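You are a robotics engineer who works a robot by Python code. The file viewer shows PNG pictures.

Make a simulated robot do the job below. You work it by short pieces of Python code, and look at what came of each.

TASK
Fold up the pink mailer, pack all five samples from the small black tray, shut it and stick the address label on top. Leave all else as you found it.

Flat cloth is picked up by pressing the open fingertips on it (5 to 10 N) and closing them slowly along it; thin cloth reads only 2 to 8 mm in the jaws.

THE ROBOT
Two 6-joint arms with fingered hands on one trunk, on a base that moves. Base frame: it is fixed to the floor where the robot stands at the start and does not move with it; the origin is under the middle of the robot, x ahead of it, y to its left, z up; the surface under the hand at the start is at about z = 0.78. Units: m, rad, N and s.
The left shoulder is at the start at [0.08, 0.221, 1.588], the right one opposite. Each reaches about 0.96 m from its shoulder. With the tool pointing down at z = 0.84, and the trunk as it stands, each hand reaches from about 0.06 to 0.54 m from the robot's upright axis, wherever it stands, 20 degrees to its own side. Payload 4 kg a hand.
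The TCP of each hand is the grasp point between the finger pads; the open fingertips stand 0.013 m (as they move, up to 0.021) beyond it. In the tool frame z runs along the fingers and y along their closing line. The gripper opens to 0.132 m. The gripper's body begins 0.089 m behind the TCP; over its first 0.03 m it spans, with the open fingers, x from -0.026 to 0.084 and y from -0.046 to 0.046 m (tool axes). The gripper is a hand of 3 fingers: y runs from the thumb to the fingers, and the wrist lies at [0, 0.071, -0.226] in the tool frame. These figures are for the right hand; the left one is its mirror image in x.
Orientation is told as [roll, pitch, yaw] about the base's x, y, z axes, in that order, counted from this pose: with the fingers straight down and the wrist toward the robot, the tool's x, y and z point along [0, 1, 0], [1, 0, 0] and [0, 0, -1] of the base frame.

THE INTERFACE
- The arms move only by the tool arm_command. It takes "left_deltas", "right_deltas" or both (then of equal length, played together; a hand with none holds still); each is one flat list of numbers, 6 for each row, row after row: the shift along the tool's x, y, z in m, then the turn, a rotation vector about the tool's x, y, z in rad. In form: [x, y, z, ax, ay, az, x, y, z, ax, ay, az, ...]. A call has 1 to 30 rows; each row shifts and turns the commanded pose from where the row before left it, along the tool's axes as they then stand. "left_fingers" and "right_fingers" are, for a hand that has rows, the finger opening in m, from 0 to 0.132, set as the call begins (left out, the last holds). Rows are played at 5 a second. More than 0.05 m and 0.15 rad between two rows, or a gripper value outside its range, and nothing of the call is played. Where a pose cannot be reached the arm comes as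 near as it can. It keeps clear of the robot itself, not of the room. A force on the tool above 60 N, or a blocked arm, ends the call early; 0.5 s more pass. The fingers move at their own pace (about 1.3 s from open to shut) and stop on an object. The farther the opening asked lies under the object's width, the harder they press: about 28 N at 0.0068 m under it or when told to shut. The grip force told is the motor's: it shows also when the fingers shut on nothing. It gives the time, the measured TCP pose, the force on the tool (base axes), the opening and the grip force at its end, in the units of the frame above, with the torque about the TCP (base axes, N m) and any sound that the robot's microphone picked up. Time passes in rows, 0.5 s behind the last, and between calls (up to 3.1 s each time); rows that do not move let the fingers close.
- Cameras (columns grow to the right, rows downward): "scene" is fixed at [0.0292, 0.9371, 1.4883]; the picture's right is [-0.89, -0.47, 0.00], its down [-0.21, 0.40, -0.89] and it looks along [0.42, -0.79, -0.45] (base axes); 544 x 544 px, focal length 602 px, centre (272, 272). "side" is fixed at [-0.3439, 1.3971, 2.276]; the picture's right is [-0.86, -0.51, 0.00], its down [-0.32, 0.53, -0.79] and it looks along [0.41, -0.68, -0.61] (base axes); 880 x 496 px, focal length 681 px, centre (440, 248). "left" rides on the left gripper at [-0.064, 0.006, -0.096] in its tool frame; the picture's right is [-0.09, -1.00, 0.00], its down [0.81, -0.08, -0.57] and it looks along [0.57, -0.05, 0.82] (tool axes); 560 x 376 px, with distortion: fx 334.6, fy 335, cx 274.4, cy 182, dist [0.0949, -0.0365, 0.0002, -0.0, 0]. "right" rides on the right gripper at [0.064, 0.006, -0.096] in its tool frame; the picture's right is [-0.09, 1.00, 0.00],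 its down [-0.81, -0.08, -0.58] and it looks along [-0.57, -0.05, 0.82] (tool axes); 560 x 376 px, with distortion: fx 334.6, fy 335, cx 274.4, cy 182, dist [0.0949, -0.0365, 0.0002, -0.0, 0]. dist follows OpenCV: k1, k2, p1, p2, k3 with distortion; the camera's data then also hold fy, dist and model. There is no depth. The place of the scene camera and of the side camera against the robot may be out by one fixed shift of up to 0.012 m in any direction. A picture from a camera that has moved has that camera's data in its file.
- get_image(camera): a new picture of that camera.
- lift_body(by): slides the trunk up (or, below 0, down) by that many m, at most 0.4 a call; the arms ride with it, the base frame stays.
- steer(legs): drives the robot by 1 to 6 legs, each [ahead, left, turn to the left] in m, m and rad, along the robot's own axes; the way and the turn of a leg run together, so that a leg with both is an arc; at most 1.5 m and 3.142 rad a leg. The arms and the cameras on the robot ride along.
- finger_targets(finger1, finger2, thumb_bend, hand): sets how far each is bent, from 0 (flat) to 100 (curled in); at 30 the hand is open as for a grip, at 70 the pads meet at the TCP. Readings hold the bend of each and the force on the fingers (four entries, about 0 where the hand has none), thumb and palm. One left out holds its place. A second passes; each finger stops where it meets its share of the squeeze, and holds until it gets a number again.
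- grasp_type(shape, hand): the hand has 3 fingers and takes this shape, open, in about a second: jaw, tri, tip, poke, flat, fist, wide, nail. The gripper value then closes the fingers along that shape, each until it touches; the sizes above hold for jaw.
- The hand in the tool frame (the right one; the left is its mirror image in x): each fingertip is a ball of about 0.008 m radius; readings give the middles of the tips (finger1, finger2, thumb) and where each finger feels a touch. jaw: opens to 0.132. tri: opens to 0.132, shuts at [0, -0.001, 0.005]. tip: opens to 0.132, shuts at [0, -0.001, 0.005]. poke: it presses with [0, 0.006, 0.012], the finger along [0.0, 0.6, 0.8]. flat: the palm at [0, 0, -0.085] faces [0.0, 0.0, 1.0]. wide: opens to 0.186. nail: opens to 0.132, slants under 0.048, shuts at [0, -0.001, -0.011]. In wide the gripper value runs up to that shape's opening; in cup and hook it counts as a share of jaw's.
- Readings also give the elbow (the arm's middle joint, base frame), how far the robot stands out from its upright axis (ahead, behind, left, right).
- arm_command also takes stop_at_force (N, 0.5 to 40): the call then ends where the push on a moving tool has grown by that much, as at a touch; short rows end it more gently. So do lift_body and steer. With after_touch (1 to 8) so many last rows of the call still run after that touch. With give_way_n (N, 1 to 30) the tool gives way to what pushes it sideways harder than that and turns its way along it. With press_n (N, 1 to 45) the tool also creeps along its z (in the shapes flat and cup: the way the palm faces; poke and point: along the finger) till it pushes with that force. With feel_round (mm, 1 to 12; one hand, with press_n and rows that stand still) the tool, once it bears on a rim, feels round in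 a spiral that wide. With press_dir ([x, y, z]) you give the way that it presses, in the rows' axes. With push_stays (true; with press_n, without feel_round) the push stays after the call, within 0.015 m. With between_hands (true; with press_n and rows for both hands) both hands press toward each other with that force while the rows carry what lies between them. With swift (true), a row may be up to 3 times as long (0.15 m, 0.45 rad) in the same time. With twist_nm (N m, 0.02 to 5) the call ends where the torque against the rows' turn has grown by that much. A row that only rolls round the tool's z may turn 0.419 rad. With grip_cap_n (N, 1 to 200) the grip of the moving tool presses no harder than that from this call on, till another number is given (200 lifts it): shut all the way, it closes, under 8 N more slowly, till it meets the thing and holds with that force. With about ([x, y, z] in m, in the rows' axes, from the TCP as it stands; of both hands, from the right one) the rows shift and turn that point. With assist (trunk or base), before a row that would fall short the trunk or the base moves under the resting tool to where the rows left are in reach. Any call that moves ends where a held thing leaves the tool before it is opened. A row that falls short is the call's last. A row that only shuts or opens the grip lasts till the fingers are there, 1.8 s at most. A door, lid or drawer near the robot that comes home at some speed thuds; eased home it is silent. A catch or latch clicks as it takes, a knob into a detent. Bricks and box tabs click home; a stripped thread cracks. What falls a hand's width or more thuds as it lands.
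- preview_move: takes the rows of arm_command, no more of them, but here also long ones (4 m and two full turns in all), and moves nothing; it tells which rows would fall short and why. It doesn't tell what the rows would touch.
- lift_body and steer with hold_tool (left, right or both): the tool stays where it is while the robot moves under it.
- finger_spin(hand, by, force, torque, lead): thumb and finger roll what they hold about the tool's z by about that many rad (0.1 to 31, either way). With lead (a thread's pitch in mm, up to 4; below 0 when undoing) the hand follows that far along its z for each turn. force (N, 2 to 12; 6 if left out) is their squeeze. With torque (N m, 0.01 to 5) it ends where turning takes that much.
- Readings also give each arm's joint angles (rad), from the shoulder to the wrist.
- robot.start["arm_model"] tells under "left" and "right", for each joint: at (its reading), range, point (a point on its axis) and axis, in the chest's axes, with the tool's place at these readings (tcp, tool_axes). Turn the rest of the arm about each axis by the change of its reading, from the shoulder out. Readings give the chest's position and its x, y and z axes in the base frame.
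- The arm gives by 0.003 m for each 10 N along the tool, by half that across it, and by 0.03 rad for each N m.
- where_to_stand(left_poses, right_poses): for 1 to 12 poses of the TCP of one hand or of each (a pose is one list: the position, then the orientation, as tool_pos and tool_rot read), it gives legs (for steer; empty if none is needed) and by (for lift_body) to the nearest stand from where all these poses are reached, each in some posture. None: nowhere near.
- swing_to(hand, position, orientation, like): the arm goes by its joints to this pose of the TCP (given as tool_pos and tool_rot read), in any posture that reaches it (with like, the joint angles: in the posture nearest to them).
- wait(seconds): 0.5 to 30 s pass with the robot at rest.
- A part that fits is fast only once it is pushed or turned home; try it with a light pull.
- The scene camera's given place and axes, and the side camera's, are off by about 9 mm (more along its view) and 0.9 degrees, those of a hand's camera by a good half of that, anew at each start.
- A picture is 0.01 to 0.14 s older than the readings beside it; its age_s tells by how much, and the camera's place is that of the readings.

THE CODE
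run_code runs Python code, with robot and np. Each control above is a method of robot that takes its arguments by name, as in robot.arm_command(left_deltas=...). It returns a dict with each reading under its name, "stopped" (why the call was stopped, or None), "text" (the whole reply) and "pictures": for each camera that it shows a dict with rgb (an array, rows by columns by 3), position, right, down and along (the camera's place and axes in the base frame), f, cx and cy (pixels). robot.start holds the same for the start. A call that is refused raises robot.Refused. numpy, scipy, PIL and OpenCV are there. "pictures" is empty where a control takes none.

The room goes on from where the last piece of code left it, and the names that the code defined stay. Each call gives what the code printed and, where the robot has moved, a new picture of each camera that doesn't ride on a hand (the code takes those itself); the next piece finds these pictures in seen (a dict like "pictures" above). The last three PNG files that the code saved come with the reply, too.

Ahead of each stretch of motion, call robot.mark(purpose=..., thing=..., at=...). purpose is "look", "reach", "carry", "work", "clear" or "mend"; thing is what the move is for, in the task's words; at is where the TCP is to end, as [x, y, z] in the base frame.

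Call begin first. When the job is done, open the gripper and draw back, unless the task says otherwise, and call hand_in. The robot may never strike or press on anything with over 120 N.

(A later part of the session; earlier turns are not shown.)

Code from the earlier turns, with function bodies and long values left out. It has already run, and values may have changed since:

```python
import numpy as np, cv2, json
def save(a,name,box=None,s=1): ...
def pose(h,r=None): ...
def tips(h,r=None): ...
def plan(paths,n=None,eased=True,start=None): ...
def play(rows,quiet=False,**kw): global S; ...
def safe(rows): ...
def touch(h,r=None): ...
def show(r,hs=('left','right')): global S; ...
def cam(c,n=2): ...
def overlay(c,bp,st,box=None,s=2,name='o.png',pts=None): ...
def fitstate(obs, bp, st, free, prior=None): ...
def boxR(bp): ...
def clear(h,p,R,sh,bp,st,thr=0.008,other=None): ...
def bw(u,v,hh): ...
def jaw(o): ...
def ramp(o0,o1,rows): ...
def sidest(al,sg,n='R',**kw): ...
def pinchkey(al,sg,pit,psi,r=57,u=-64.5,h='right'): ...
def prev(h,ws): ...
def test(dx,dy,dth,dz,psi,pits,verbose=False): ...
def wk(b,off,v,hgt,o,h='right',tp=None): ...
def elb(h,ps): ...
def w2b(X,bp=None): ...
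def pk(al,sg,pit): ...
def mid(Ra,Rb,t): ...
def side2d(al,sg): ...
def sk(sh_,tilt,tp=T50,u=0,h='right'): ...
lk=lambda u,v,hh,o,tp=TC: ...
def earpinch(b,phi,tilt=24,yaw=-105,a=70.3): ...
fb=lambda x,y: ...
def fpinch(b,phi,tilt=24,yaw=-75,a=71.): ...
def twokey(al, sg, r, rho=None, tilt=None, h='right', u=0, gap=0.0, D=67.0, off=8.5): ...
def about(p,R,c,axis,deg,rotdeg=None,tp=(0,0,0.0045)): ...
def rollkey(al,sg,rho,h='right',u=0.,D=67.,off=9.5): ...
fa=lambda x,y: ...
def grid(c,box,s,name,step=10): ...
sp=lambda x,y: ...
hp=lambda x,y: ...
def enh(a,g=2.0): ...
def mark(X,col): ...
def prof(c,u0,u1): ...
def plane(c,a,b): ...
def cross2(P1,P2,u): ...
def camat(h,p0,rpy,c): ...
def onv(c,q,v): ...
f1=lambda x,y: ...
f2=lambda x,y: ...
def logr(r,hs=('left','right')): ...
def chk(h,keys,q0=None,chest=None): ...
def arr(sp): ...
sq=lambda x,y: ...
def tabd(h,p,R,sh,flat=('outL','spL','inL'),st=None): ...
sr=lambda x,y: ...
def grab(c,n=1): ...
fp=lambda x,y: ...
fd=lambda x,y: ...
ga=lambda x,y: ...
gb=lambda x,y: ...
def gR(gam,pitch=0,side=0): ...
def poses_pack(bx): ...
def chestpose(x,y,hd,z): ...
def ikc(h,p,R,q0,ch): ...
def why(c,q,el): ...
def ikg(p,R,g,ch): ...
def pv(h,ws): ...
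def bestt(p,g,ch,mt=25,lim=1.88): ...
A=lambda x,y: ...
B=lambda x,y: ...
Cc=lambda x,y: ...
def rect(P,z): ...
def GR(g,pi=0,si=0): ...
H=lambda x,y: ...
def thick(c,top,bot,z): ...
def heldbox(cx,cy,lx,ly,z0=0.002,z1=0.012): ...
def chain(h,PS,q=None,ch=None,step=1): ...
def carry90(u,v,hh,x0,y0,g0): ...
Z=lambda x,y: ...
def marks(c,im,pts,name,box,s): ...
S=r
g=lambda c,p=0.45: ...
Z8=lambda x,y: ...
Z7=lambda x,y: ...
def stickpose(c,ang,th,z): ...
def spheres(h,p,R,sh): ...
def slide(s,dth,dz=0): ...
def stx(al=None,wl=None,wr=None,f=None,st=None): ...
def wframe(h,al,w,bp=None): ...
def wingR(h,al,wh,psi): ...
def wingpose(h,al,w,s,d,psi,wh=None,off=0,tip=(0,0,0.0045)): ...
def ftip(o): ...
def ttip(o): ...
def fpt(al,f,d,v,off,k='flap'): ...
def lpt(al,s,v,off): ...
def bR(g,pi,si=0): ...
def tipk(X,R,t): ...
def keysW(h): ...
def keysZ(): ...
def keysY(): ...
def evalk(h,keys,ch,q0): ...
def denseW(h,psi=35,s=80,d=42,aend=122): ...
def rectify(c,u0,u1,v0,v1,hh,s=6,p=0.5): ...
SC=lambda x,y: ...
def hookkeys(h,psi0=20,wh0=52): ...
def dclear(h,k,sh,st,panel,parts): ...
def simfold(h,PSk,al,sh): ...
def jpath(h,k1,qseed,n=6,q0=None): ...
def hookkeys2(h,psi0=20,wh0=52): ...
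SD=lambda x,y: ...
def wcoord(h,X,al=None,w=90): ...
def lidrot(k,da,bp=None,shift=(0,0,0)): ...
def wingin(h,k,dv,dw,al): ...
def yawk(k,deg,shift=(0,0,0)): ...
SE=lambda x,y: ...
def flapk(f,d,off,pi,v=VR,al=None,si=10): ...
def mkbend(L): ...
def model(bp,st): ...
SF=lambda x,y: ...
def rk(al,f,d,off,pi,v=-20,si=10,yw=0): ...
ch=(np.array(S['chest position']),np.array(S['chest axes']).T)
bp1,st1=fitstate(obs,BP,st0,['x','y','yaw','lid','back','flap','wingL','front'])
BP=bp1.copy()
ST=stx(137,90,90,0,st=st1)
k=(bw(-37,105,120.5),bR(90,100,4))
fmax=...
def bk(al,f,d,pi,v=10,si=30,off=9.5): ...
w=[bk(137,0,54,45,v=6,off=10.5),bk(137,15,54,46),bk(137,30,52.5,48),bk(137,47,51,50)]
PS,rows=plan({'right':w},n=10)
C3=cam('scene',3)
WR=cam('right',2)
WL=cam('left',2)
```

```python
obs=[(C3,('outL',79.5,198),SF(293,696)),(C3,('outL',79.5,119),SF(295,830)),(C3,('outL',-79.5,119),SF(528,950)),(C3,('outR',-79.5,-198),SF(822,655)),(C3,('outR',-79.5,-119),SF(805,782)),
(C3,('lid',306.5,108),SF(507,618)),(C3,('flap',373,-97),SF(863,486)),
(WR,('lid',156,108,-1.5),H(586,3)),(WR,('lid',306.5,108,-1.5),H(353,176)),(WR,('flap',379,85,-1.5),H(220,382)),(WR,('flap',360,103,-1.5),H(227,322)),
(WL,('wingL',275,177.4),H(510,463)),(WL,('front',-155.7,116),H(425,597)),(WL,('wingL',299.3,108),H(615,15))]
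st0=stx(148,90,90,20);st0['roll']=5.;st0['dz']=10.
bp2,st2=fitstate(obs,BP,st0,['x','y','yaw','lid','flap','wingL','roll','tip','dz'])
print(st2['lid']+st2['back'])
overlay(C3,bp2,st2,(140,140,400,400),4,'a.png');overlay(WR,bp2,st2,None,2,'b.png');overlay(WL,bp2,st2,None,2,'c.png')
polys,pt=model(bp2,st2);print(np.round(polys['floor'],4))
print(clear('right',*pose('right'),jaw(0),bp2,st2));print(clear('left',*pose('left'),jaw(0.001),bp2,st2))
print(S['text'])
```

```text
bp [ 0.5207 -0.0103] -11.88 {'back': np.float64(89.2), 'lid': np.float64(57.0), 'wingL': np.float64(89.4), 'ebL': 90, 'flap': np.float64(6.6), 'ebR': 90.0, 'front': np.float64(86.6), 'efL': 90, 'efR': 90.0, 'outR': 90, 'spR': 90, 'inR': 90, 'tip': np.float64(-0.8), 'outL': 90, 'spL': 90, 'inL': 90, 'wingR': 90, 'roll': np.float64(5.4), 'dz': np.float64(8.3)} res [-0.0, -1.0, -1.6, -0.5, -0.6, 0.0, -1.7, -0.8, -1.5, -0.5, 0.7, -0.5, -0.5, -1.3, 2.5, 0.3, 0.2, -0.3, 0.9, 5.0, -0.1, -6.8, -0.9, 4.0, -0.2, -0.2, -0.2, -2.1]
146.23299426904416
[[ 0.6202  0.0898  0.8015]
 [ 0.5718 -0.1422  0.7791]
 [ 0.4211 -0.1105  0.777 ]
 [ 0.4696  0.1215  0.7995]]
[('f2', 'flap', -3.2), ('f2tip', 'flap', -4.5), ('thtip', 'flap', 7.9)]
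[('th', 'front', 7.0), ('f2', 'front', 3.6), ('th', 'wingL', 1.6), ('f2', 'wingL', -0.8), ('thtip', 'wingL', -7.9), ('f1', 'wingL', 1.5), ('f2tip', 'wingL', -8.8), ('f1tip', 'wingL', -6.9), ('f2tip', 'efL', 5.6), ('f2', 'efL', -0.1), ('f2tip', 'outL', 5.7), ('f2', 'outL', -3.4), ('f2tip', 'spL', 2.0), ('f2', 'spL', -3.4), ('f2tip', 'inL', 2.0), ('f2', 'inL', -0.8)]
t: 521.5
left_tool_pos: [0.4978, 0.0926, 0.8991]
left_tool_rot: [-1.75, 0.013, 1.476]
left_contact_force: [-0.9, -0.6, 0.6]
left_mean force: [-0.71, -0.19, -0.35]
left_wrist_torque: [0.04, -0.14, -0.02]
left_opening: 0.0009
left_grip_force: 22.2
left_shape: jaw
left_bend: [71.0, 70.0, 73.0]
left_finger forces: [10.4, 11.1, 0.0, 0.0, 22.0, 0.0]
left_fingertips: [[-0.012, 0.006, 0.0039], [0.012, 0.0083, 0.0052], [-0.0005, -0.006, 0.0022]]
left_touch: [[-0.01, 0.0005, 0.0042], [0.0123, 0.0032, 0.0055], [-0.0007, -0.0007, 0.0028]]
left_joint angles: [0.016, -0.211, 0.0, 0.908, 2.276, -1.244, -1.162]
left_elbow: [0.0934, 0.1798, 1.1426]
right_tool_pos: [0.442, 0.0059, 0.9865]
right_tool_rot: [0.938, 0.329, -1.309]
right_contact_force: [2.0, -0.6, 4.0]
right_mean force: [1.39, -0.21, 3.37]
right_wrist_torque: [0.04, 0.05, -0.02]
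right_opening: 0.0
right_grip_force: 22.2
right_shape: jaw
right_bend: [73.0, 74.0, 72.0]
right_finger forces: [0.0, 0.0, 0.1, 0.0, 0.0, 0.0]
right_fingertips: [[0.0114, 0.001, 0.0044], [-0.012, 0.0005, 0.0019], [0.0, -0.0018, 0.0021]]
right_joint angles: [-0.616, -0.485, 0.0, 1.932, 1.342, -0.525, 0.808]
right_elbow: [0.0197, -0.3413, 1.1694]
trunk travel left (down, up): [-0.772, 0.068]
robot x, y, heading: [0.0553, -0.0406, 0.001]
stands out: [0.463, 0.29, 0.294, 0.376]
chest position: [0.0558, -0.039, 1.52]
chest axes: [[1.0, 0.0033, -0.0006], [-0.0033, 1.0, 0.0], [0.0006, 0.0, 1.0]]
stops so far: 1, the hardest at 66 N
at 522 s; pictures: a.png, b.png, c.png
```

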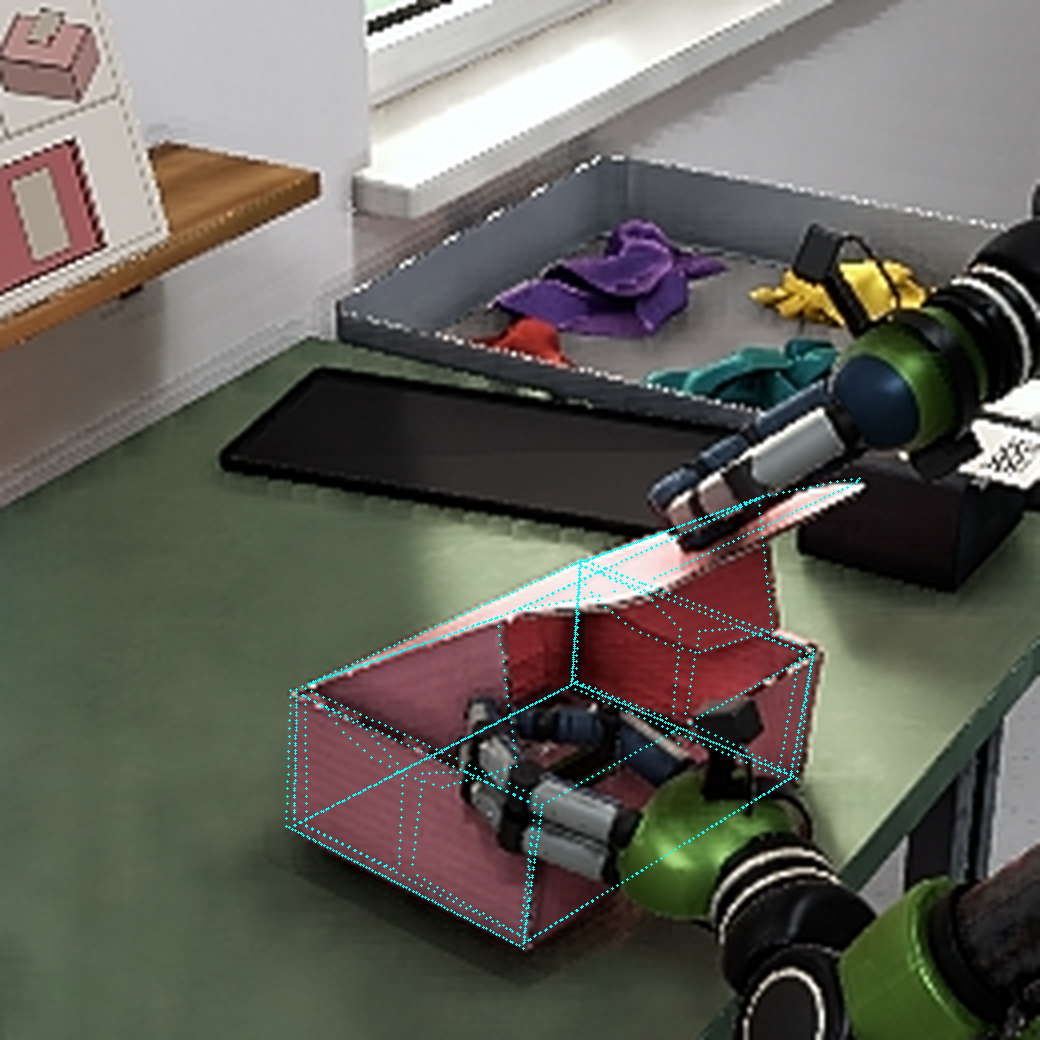

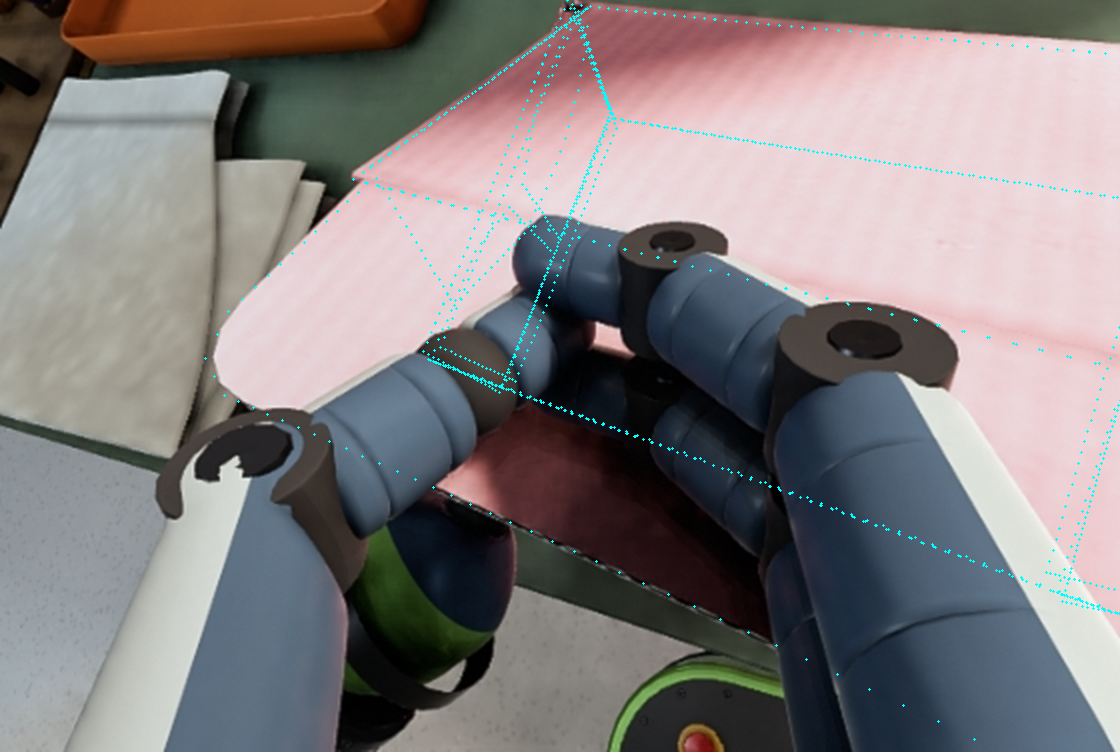

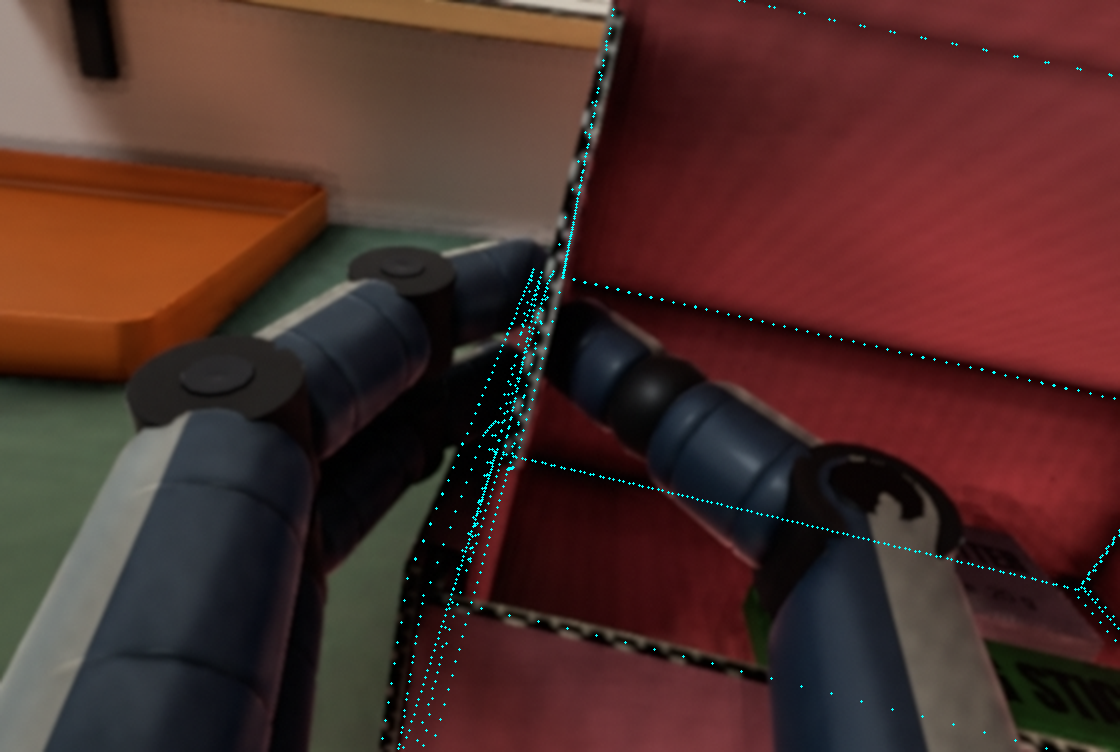

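```python
pL,RL=pose('left')
k=(pL+boxR(bp2)@np.array([0,0.008,-0.024]),RL)
PS,rows=plan({'left':[k]},n=6,eased=False);chain('left',PS)
if safe(rows):
    robot.mark(purpose='mend',thing='pink mailer',at=[float(x) for x in k[0]])
    r=play(rows,stop_at_force=5);show(r,('right',))
    C3=cam('scene',3);WR=cam('right',2);WL=cam('left',2)
    save(C3['rgb'],'a.png',(140,140,400,400),4);save(enh(WL['rgb'],1.4),'b.png',None,2);save(WR['rgb'],'c.png',None,2)
```

```text
ik worst row 2 0 q4 0.82 q6 -1.27 q7 -1.19 el 50 222 | maxstep 0.05 | end 0 q4 0.66 q6 -1.34 q7 -1.25 el 79 222
t 523.6 stopped stopped in row 6 (left hand): the force on the tool changed by as much as was asked; the commanded pose now lies on the row's line, as far along as the tool got
left pos [0.4998, 0.1009, 0.8808] rot [-100.9    0.9   84.5] F [-0.3, -0.4, 1.4] T [-0.05, -0.1, -0.04] open 0.0009 grip 21.7
    ff [10.5, 10.4, 0.0, 0.0, 21.2, 0.1] bend [71.0, 70.0, 73.0] q [0.063, -0.122, 0.0, 0.71, 2.258, -1.342, -1.234]
    tips [[0.5035, 0.1081, 0.8938], [0.5079, 0.1072, 0.8697], [0.5013, 0.0947, 0.8818]] touch [array([0.5017, 0.1028, 0.8921]), array([0.5061, 0.1016, 0.8696]), array([0.5018, 0.1001, 0.8813])]
  > stops so far: 1, the hardest at 66 N
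  > stopped in row 6 (left hand): the force on the tool changed by as much as was asked; the commanded pose now lies on the row's line, as far along as the tool got
t 523.6 stopped stopped in row 6 (left hand): the force on the tool changed by as much as was asked; the commanded pose now lies on the row's line, as far along as the tool got
right pos [0.4411, 0.0048, 0.9861] rot [ 53.5  18.9 -75.1] F [-0.7, -0.3, -0.7] T [-0.03, 0.0, 0.02] open 0.0 grip 21.9
    ff [0.0, 0.0, 0.0, 0.0, 0.1, 0.1] bend [73.0, 74.0, 72.0] q [-0.616, -0.485, 0.0, 1.93, 1.342, -0.525, 0.808]
    tips [[0.4519, 0.0045, 0.992], [0.4349, 0.0063, 0.9757], [0.4422, 0.0073, 0.9855]] touch None
  > stops so far: 1, the hardest at 66 N
  > stopped in row 6 (left hand): the force on the tool changed by as much as was asked; the commanded pose now lies on the row's line, as far along as the tool got
at 524 s; pictures: scene, side, a.png, b.png, c.png
```

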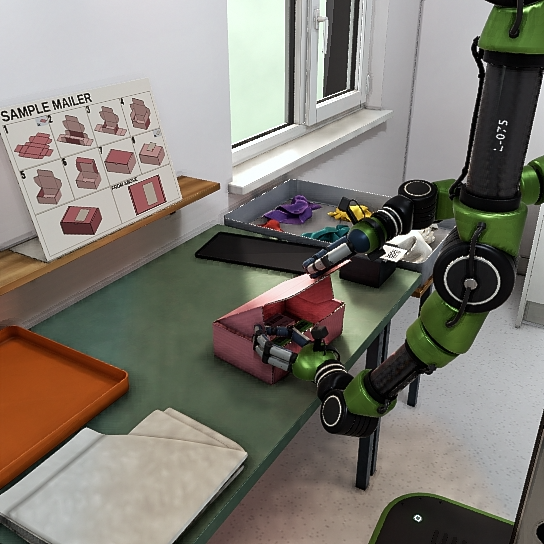

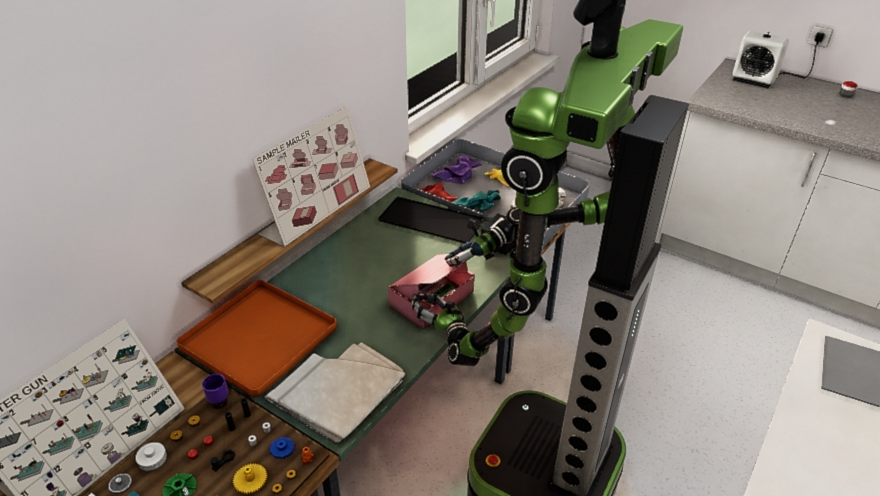

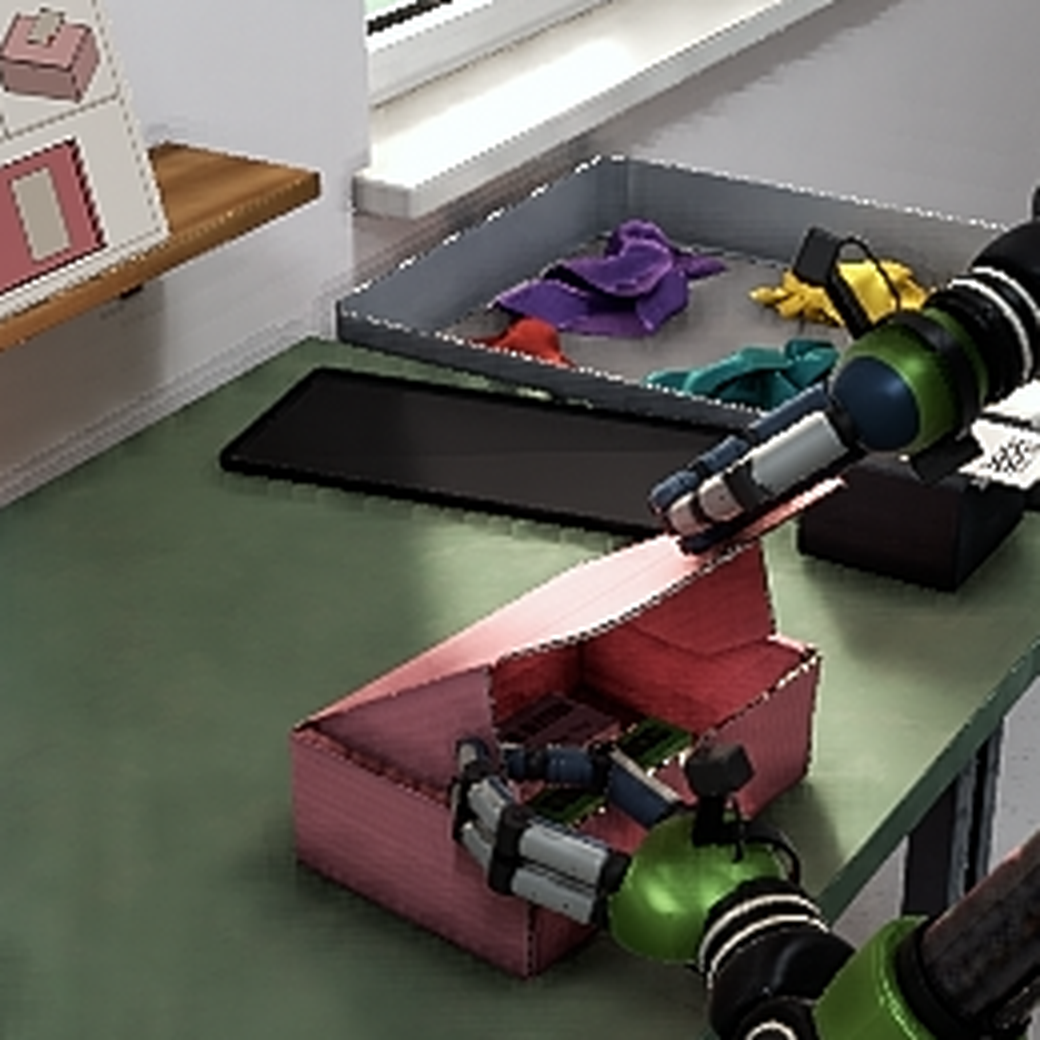

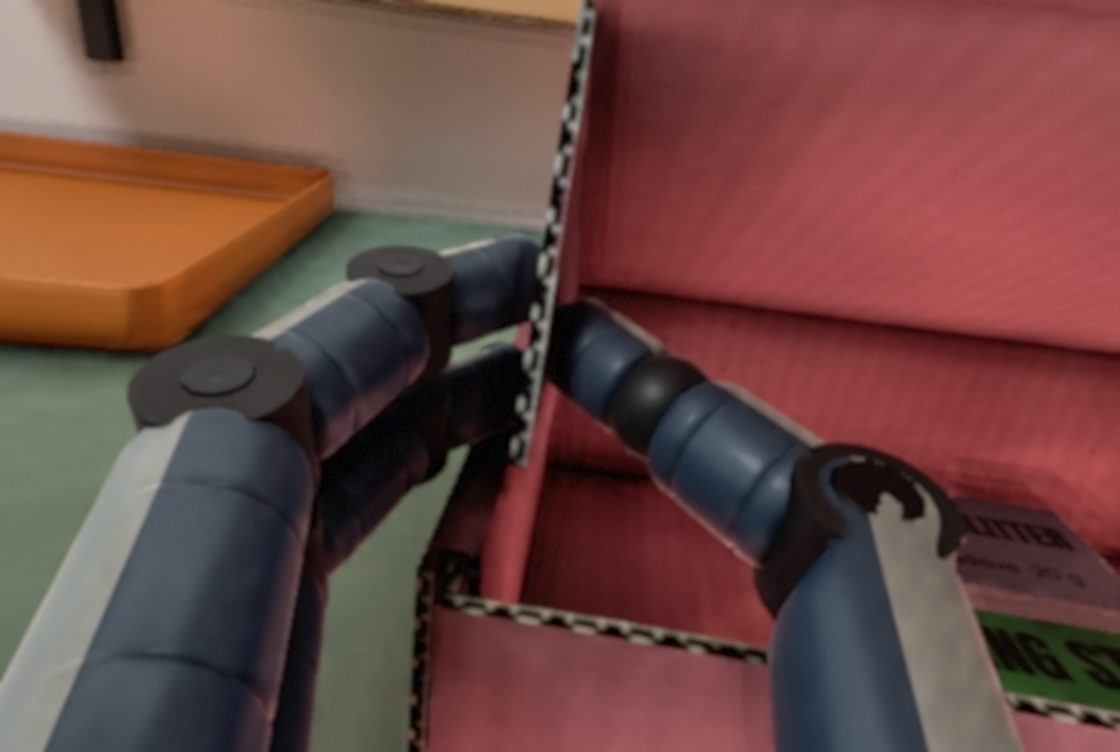

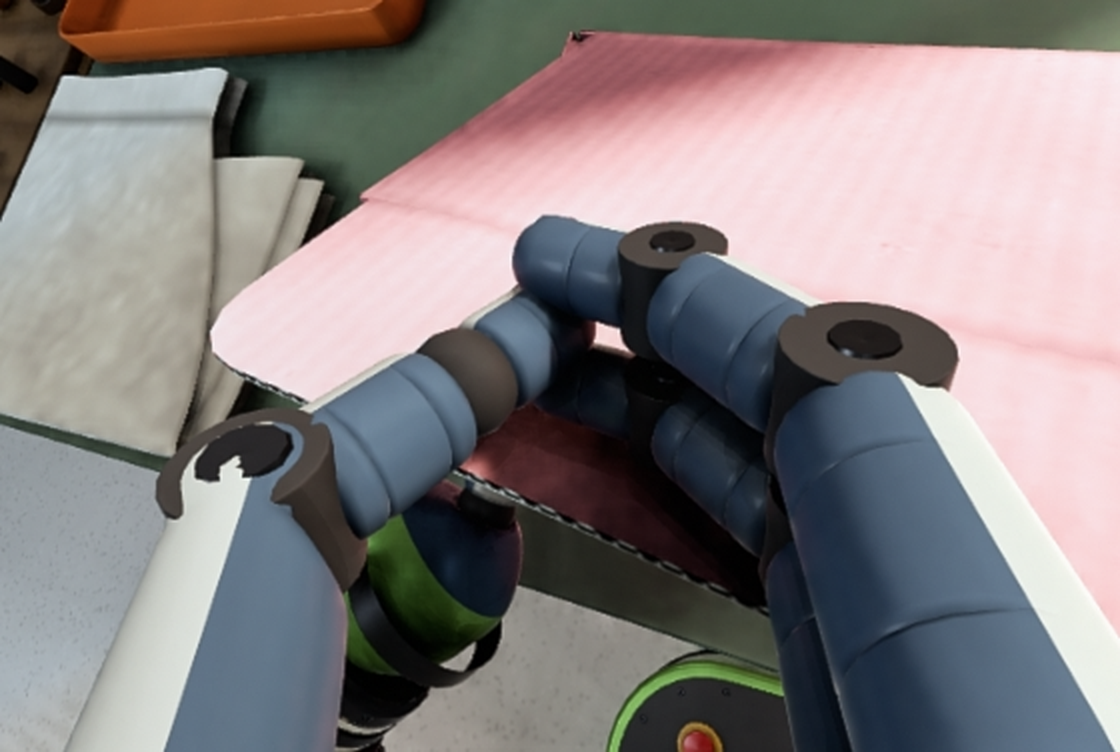

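```python
obs=[(C3,('outL',79.5,198),SF(294,735)),(C3,('outL',79.5,119),SF(298,862)),(C3,('outL',-79.5,119),SF(530,977)),(C3,('outR',-79.5,-198),SF(820,655)),(C3,('outR',-79.5,-119),SF(810,772)),
(C3,('lid',306.5,108),SF(492,663)),(C3,('flap',373,-97),SF(843,481)),
(WR,('lid',156,108,-1.5),H(594,33)),(WR,('lid',306.5,108,-1.5),H(361,197)),(WR,('flap',379,85,-1.5),H(213,352)),(WR,('flap',360,103,-1.5),H(228,302)),
(WL,('wingL',275,177.4),H(518,463)),(WL,('front',-155.7,116),H(432,600)),(WL,('wingL',299.3,108),H(585,5))]
st0=stx(146,90,90,0)
bp2,st2=fitstate(obs,BP,st0,['x','y','yaw','lid','flap','wingL','front','back'])
print(st2['lid']+st2['back'])
overlay(C3,bp2,st2,(140,140,400,400),4,'a.png');overlay(WR,bp2,st2,None,2,'b.png');overlay(WL,bp2,st2,None,2,'c.png')
print(clear('right',*pose('right'),jaw(0),bp2,st2));print(clear('left',*pose('left'),jaw(0.001),bp2,st2))
BP=bp2.copy();ST=dict(st2);AL=st2['lid']+st2['back']
print('R f2',w2b(tips('right')[1]),wcoord('right',tips('right')[1],AL),[np.round(wcoord('left',t,AL),1) for t in touch('left')])
fmax=[f for f in range(0,110,2) if any(x[1]=='flap' and x[2]<1 for x in clear('left',*pose('left'),jaw(0.001),BP,stx(AL,f=f),0.003))];print('fmax',fmax[:1])
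```

```text
bp [ 0.516  -0.0135] -12.48 {'back': np.float64(89.5), 'lid': np.float64(56.8), 'wingL': np.float64(89.9), 'ebL': 90, 'flap': np.float64(0.6), 'ebR': 90.0, 'front': np.float64(86.7), 'efL': 90, 'efR': 90.0, 'outR': 90, 'spR': 90, 'inR': 90, 'tip': 0.0, 'outL': 90, 'spL': 90, 'inL': 90, 'wingR': 90} res [-0.4, -1.3, 0.4, -0.7, 0.8, 0.8, -0.4, -1.3, 0.3, 0.6, 0.6, -1.0, 0.5, -1.7, 2.6, 0.6, 0.8, -1.7, 1.0, 2.3, 2.3, -4.7, -0.8, 5.0, 0.7, 0.2, -2.7, -3.2]
146.24669246997664
[('f2tip', 'flap', -2.0), ('f2', 'flap', -2.1)]
[('wrist', 'table', 2.0), ('th', 'front', 1.6), ('f2', 'front', 7.5), ('th', 'wingL', -1.0), ('f2', 'wingL', 3.1), ('thtip', 'wingL', -7.5), ('f1', 'wingL', 2.9), ('f2tip', 'wingL', -5.5), ('f1tip', 'wingL', -5.6), ('f2tip', 'efL', 3.7), ('f2', 'efL', 1.1), ('f2tip', 'outL', 3.0), ('f2', 'outL', -2.2), ('f2tip', 'spL', 0.6), ('f2', 'spL', -2.2), ('f2tip', 'inL', 0.6), ('f2', 'inL', 1.5)]
R f2 [-83.5   1.7 195.7] [198.36303645  -6.65255944 109.74577434] [array([115. ,  38.2,  -2.4]), array([98.7, 54.4, -2.2]), array([108.4,  46.8,   0.2])]
fmax [90]
at 524 s; pictures: a.png, b.png, c.png
```

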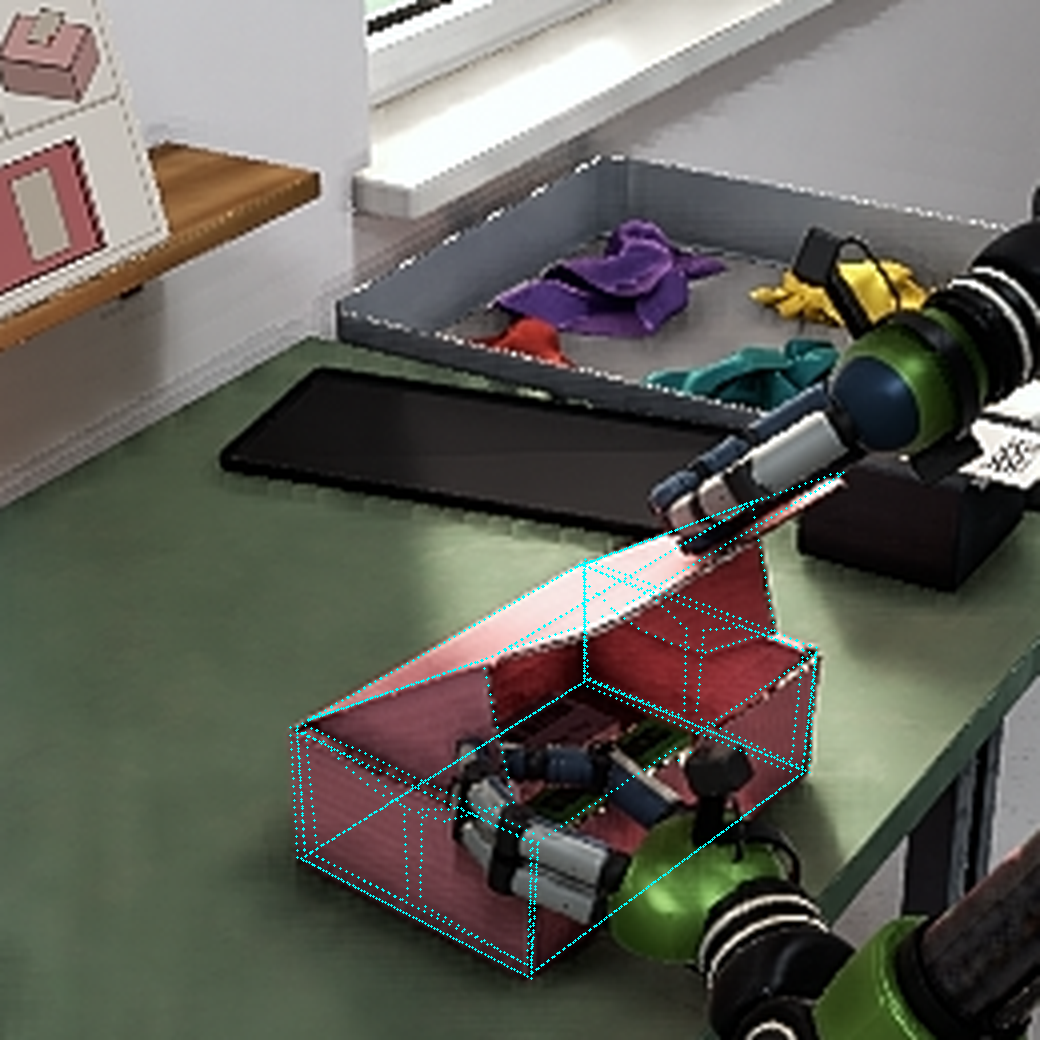

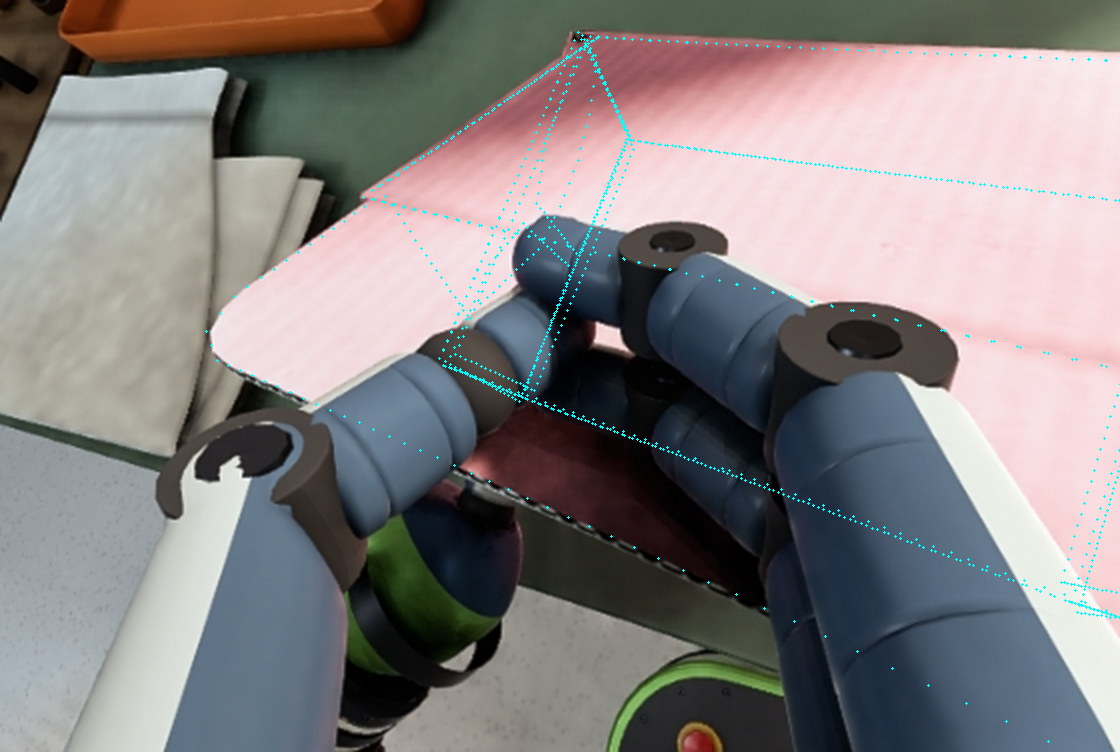

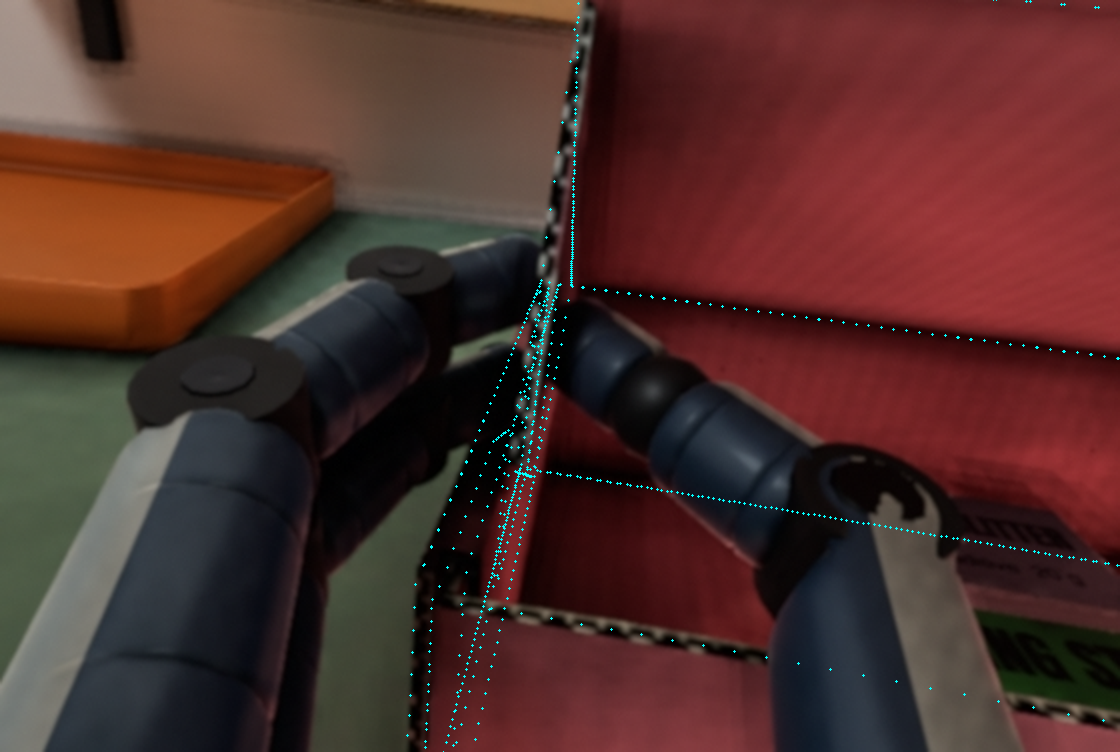

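```python
AL=146.6;ST=stx(AL,f=0)
w=[bk(AL,10,52,52,v=4,si=32),bk(AL,24,52,53,v=6,si=32),bk(AL,38,51,54,v=8,si=33),bk(AL,52,50,56,v=8,si=33)]
PS,rows=plan({'right':w},n=8)
chain('right',PS)
w2=[bk(AL,68,48,59,v=8,si=33),bk(AL,85,46,62,v=8,si=33),bk(148,104,44,70,v=8,si=33),bk(159,98,44,72,v=8,si=33)]
print([(why(c,q,el),round(float(q[4]),2)) for n,c,q,el in evalk('right',list(enumerate(w2)),ch,S['right_joint angles'])])
print([clear('right',*k,jaw(0),BP,stx(AL,f=f),other=spheres('left',*pose('left'),jaw(0))) for k,f in zip(w2[:2],(68,85))])
if safe(rows):
    robot.mark(purpose='work',thing='tuck flap of the pink mailer',at=[float(x) for x in w[-1][0]])
    r=play(rows,stop_at_force=16);show(r,('left',))
    C3=cam('scene',3);WR=cam('right',2);WL=cam('left',2)
    overlay(C3,BP,stx(AL,f=52),(140,140,400,400),4,'a.png');overlay(WR,BP,stx(AL,f=52),None,2,'c.png')
```

```text
ik worst row 7 0 q4 1.76 q6 -0.37 q7 0.22 el -25 -313 | maxstep 0.13 | end 0 q4 1.74 q6 -0.37 q7 0.17 el -24 -312
[('0 q4 1.67 q6 -0.39 q7 -0.05 el -18 -306', 2.06), ('0 q4 1.60 q6 -0.43 q7 -0.21 el -13 -298', 2.16), ('0 q4 1.46 q6 -0.51 q7 -0.56 el -1 -287', 2.37), ('0 q4 1.32 q6 -0.57 q7 -0.81 el 13 -280', 2.58)]
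[[('f2tip', 'flap', 1.3), ('f2', 'flap', 2.4)], [('f2', 'flap', 2.7), ('thtip', 'flap', 6.2), ('f1', 'flap', 7.0), ('f2tip', 'flap', 1.3), ('f1tip', 'flap', 5.7)]]
t 526.5 stopped None
right pos [0.4246, 0.014, 0.9489] rot [ 60.5  17.6 -74. ] F [-0.5, -2.6, 6.1] T [-0.06, 0.04, 0.01] open 0.0 grip 22.1
    ff [0.0, 0.0, 0.0, 0.1, 0.0, 0.0] bend [73.0, 74.0, 72.0] q [-0.775, -0.478, 0.0, 1.754, 1.922, -0.344, 0.143]
    tips [[0.4346, 0.0134, 0.956], [0.4181, 0.0154, 0.9382], [0.4258, 0.0165, 0.9485]] touch None
  > stops so far: 1, the hardest at 66 N
t 526.5 stopped None
left pos [0.4987, 0.1012, 0.879] rot [-100.4    0.7   84.6] F [0.7, 1.9, 0.2] T [-0.03, -0.13, -0.02] open 0.0006 grip 21.8
    ff [10.8, 11.5, 0.1, 0.0, 20.4, 0.1] bend [70.0, 70.0, 73.0] q [0.063, -0.127, 0.0, 0.724, 2.253, -1.33, -1.222]
    tips [[0.5025, 0.1083, 0.892], [0.5066, 0.1075, 0.8679], [0.5002, 0.095, 0.88]] touch [array([0.5003, 0.1033, 0.8903]), array([0.5048, 0.1034, 0.8675]), array([0.5026, 0.1001, 0.8805])]
  > stops so far: 1, the hardest at 66 N
at 526 s; pictures: scene, side, a.png, c.png
```

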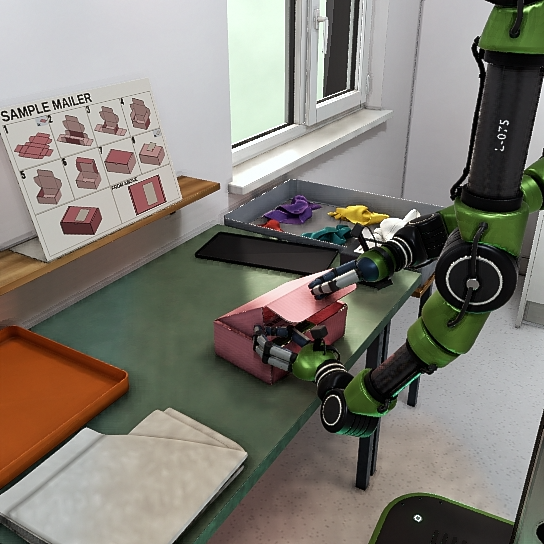

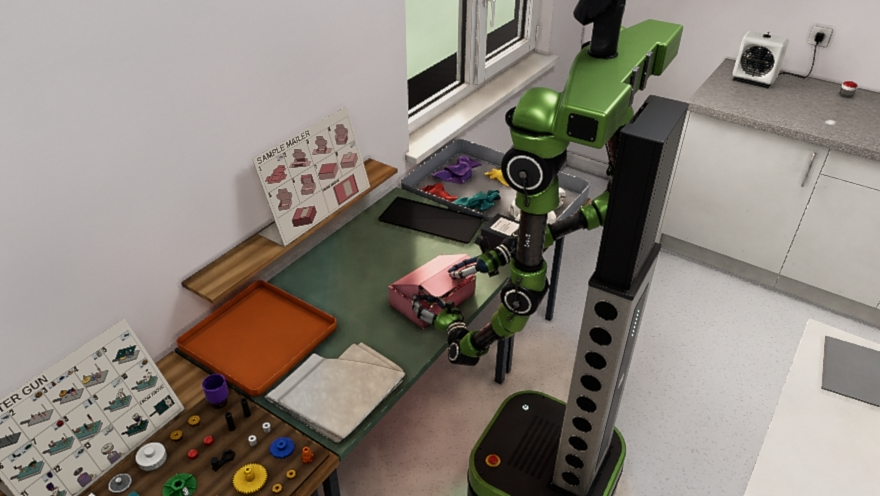

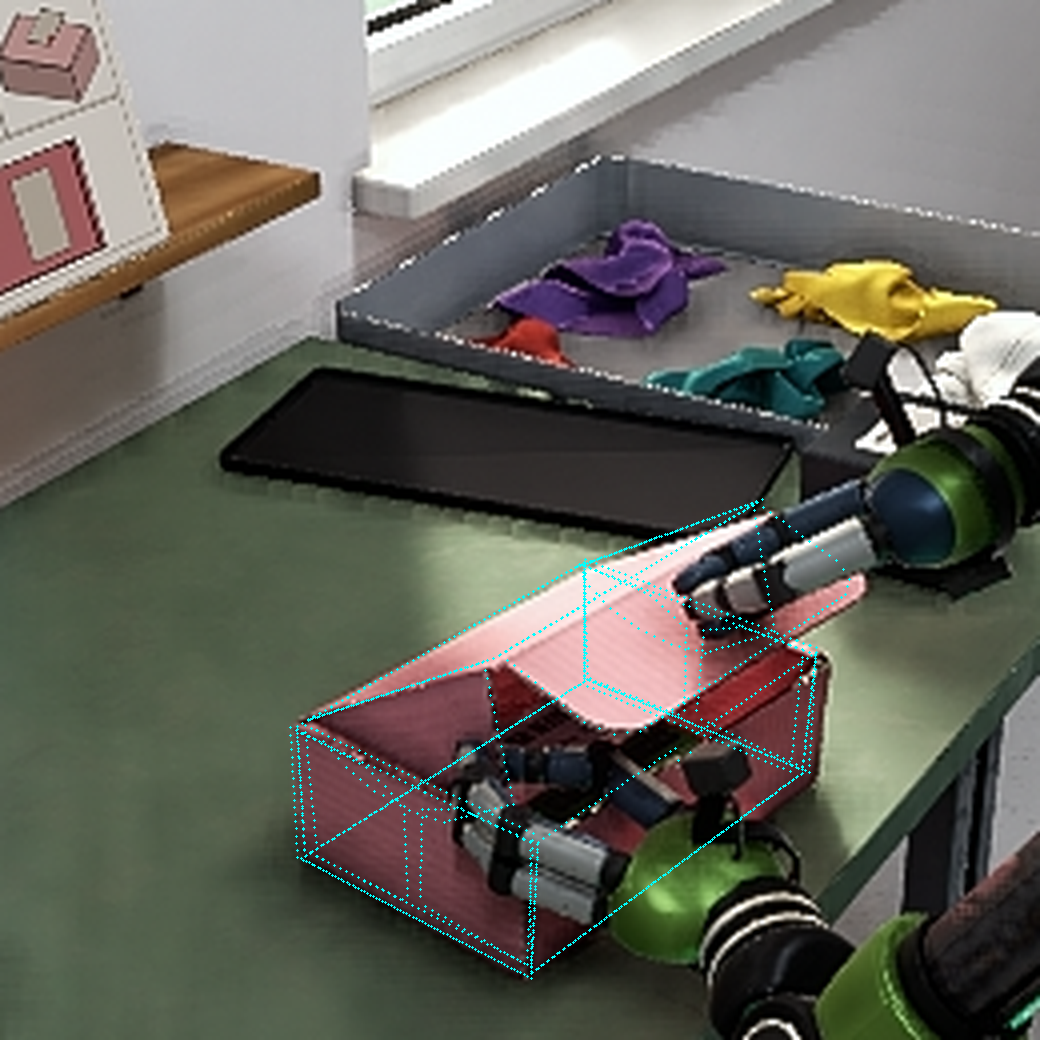

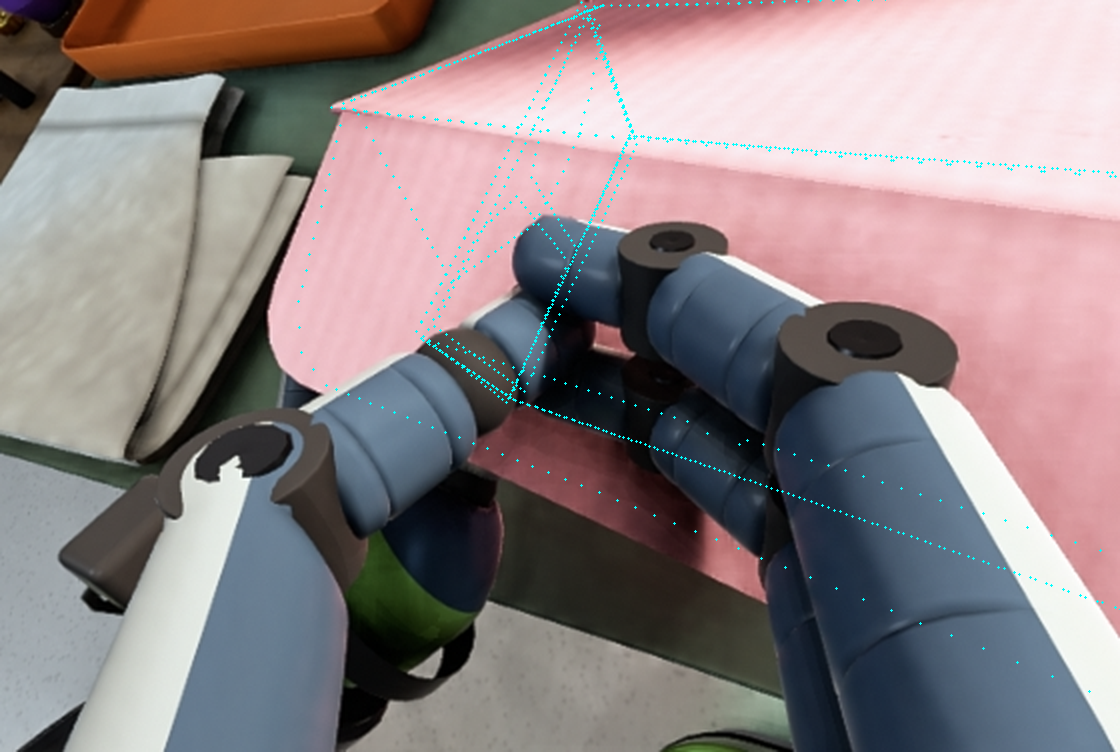

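```python
save(C3['rgb'],'a.png',(140,140,400,400),4);save(enh(WL['rgb'],1.4),'b.png',None,2);save(WR['rgb'],'c.png',None,2)
```

```text
at 526 s; pictures: a.png, b.png, c.png
```

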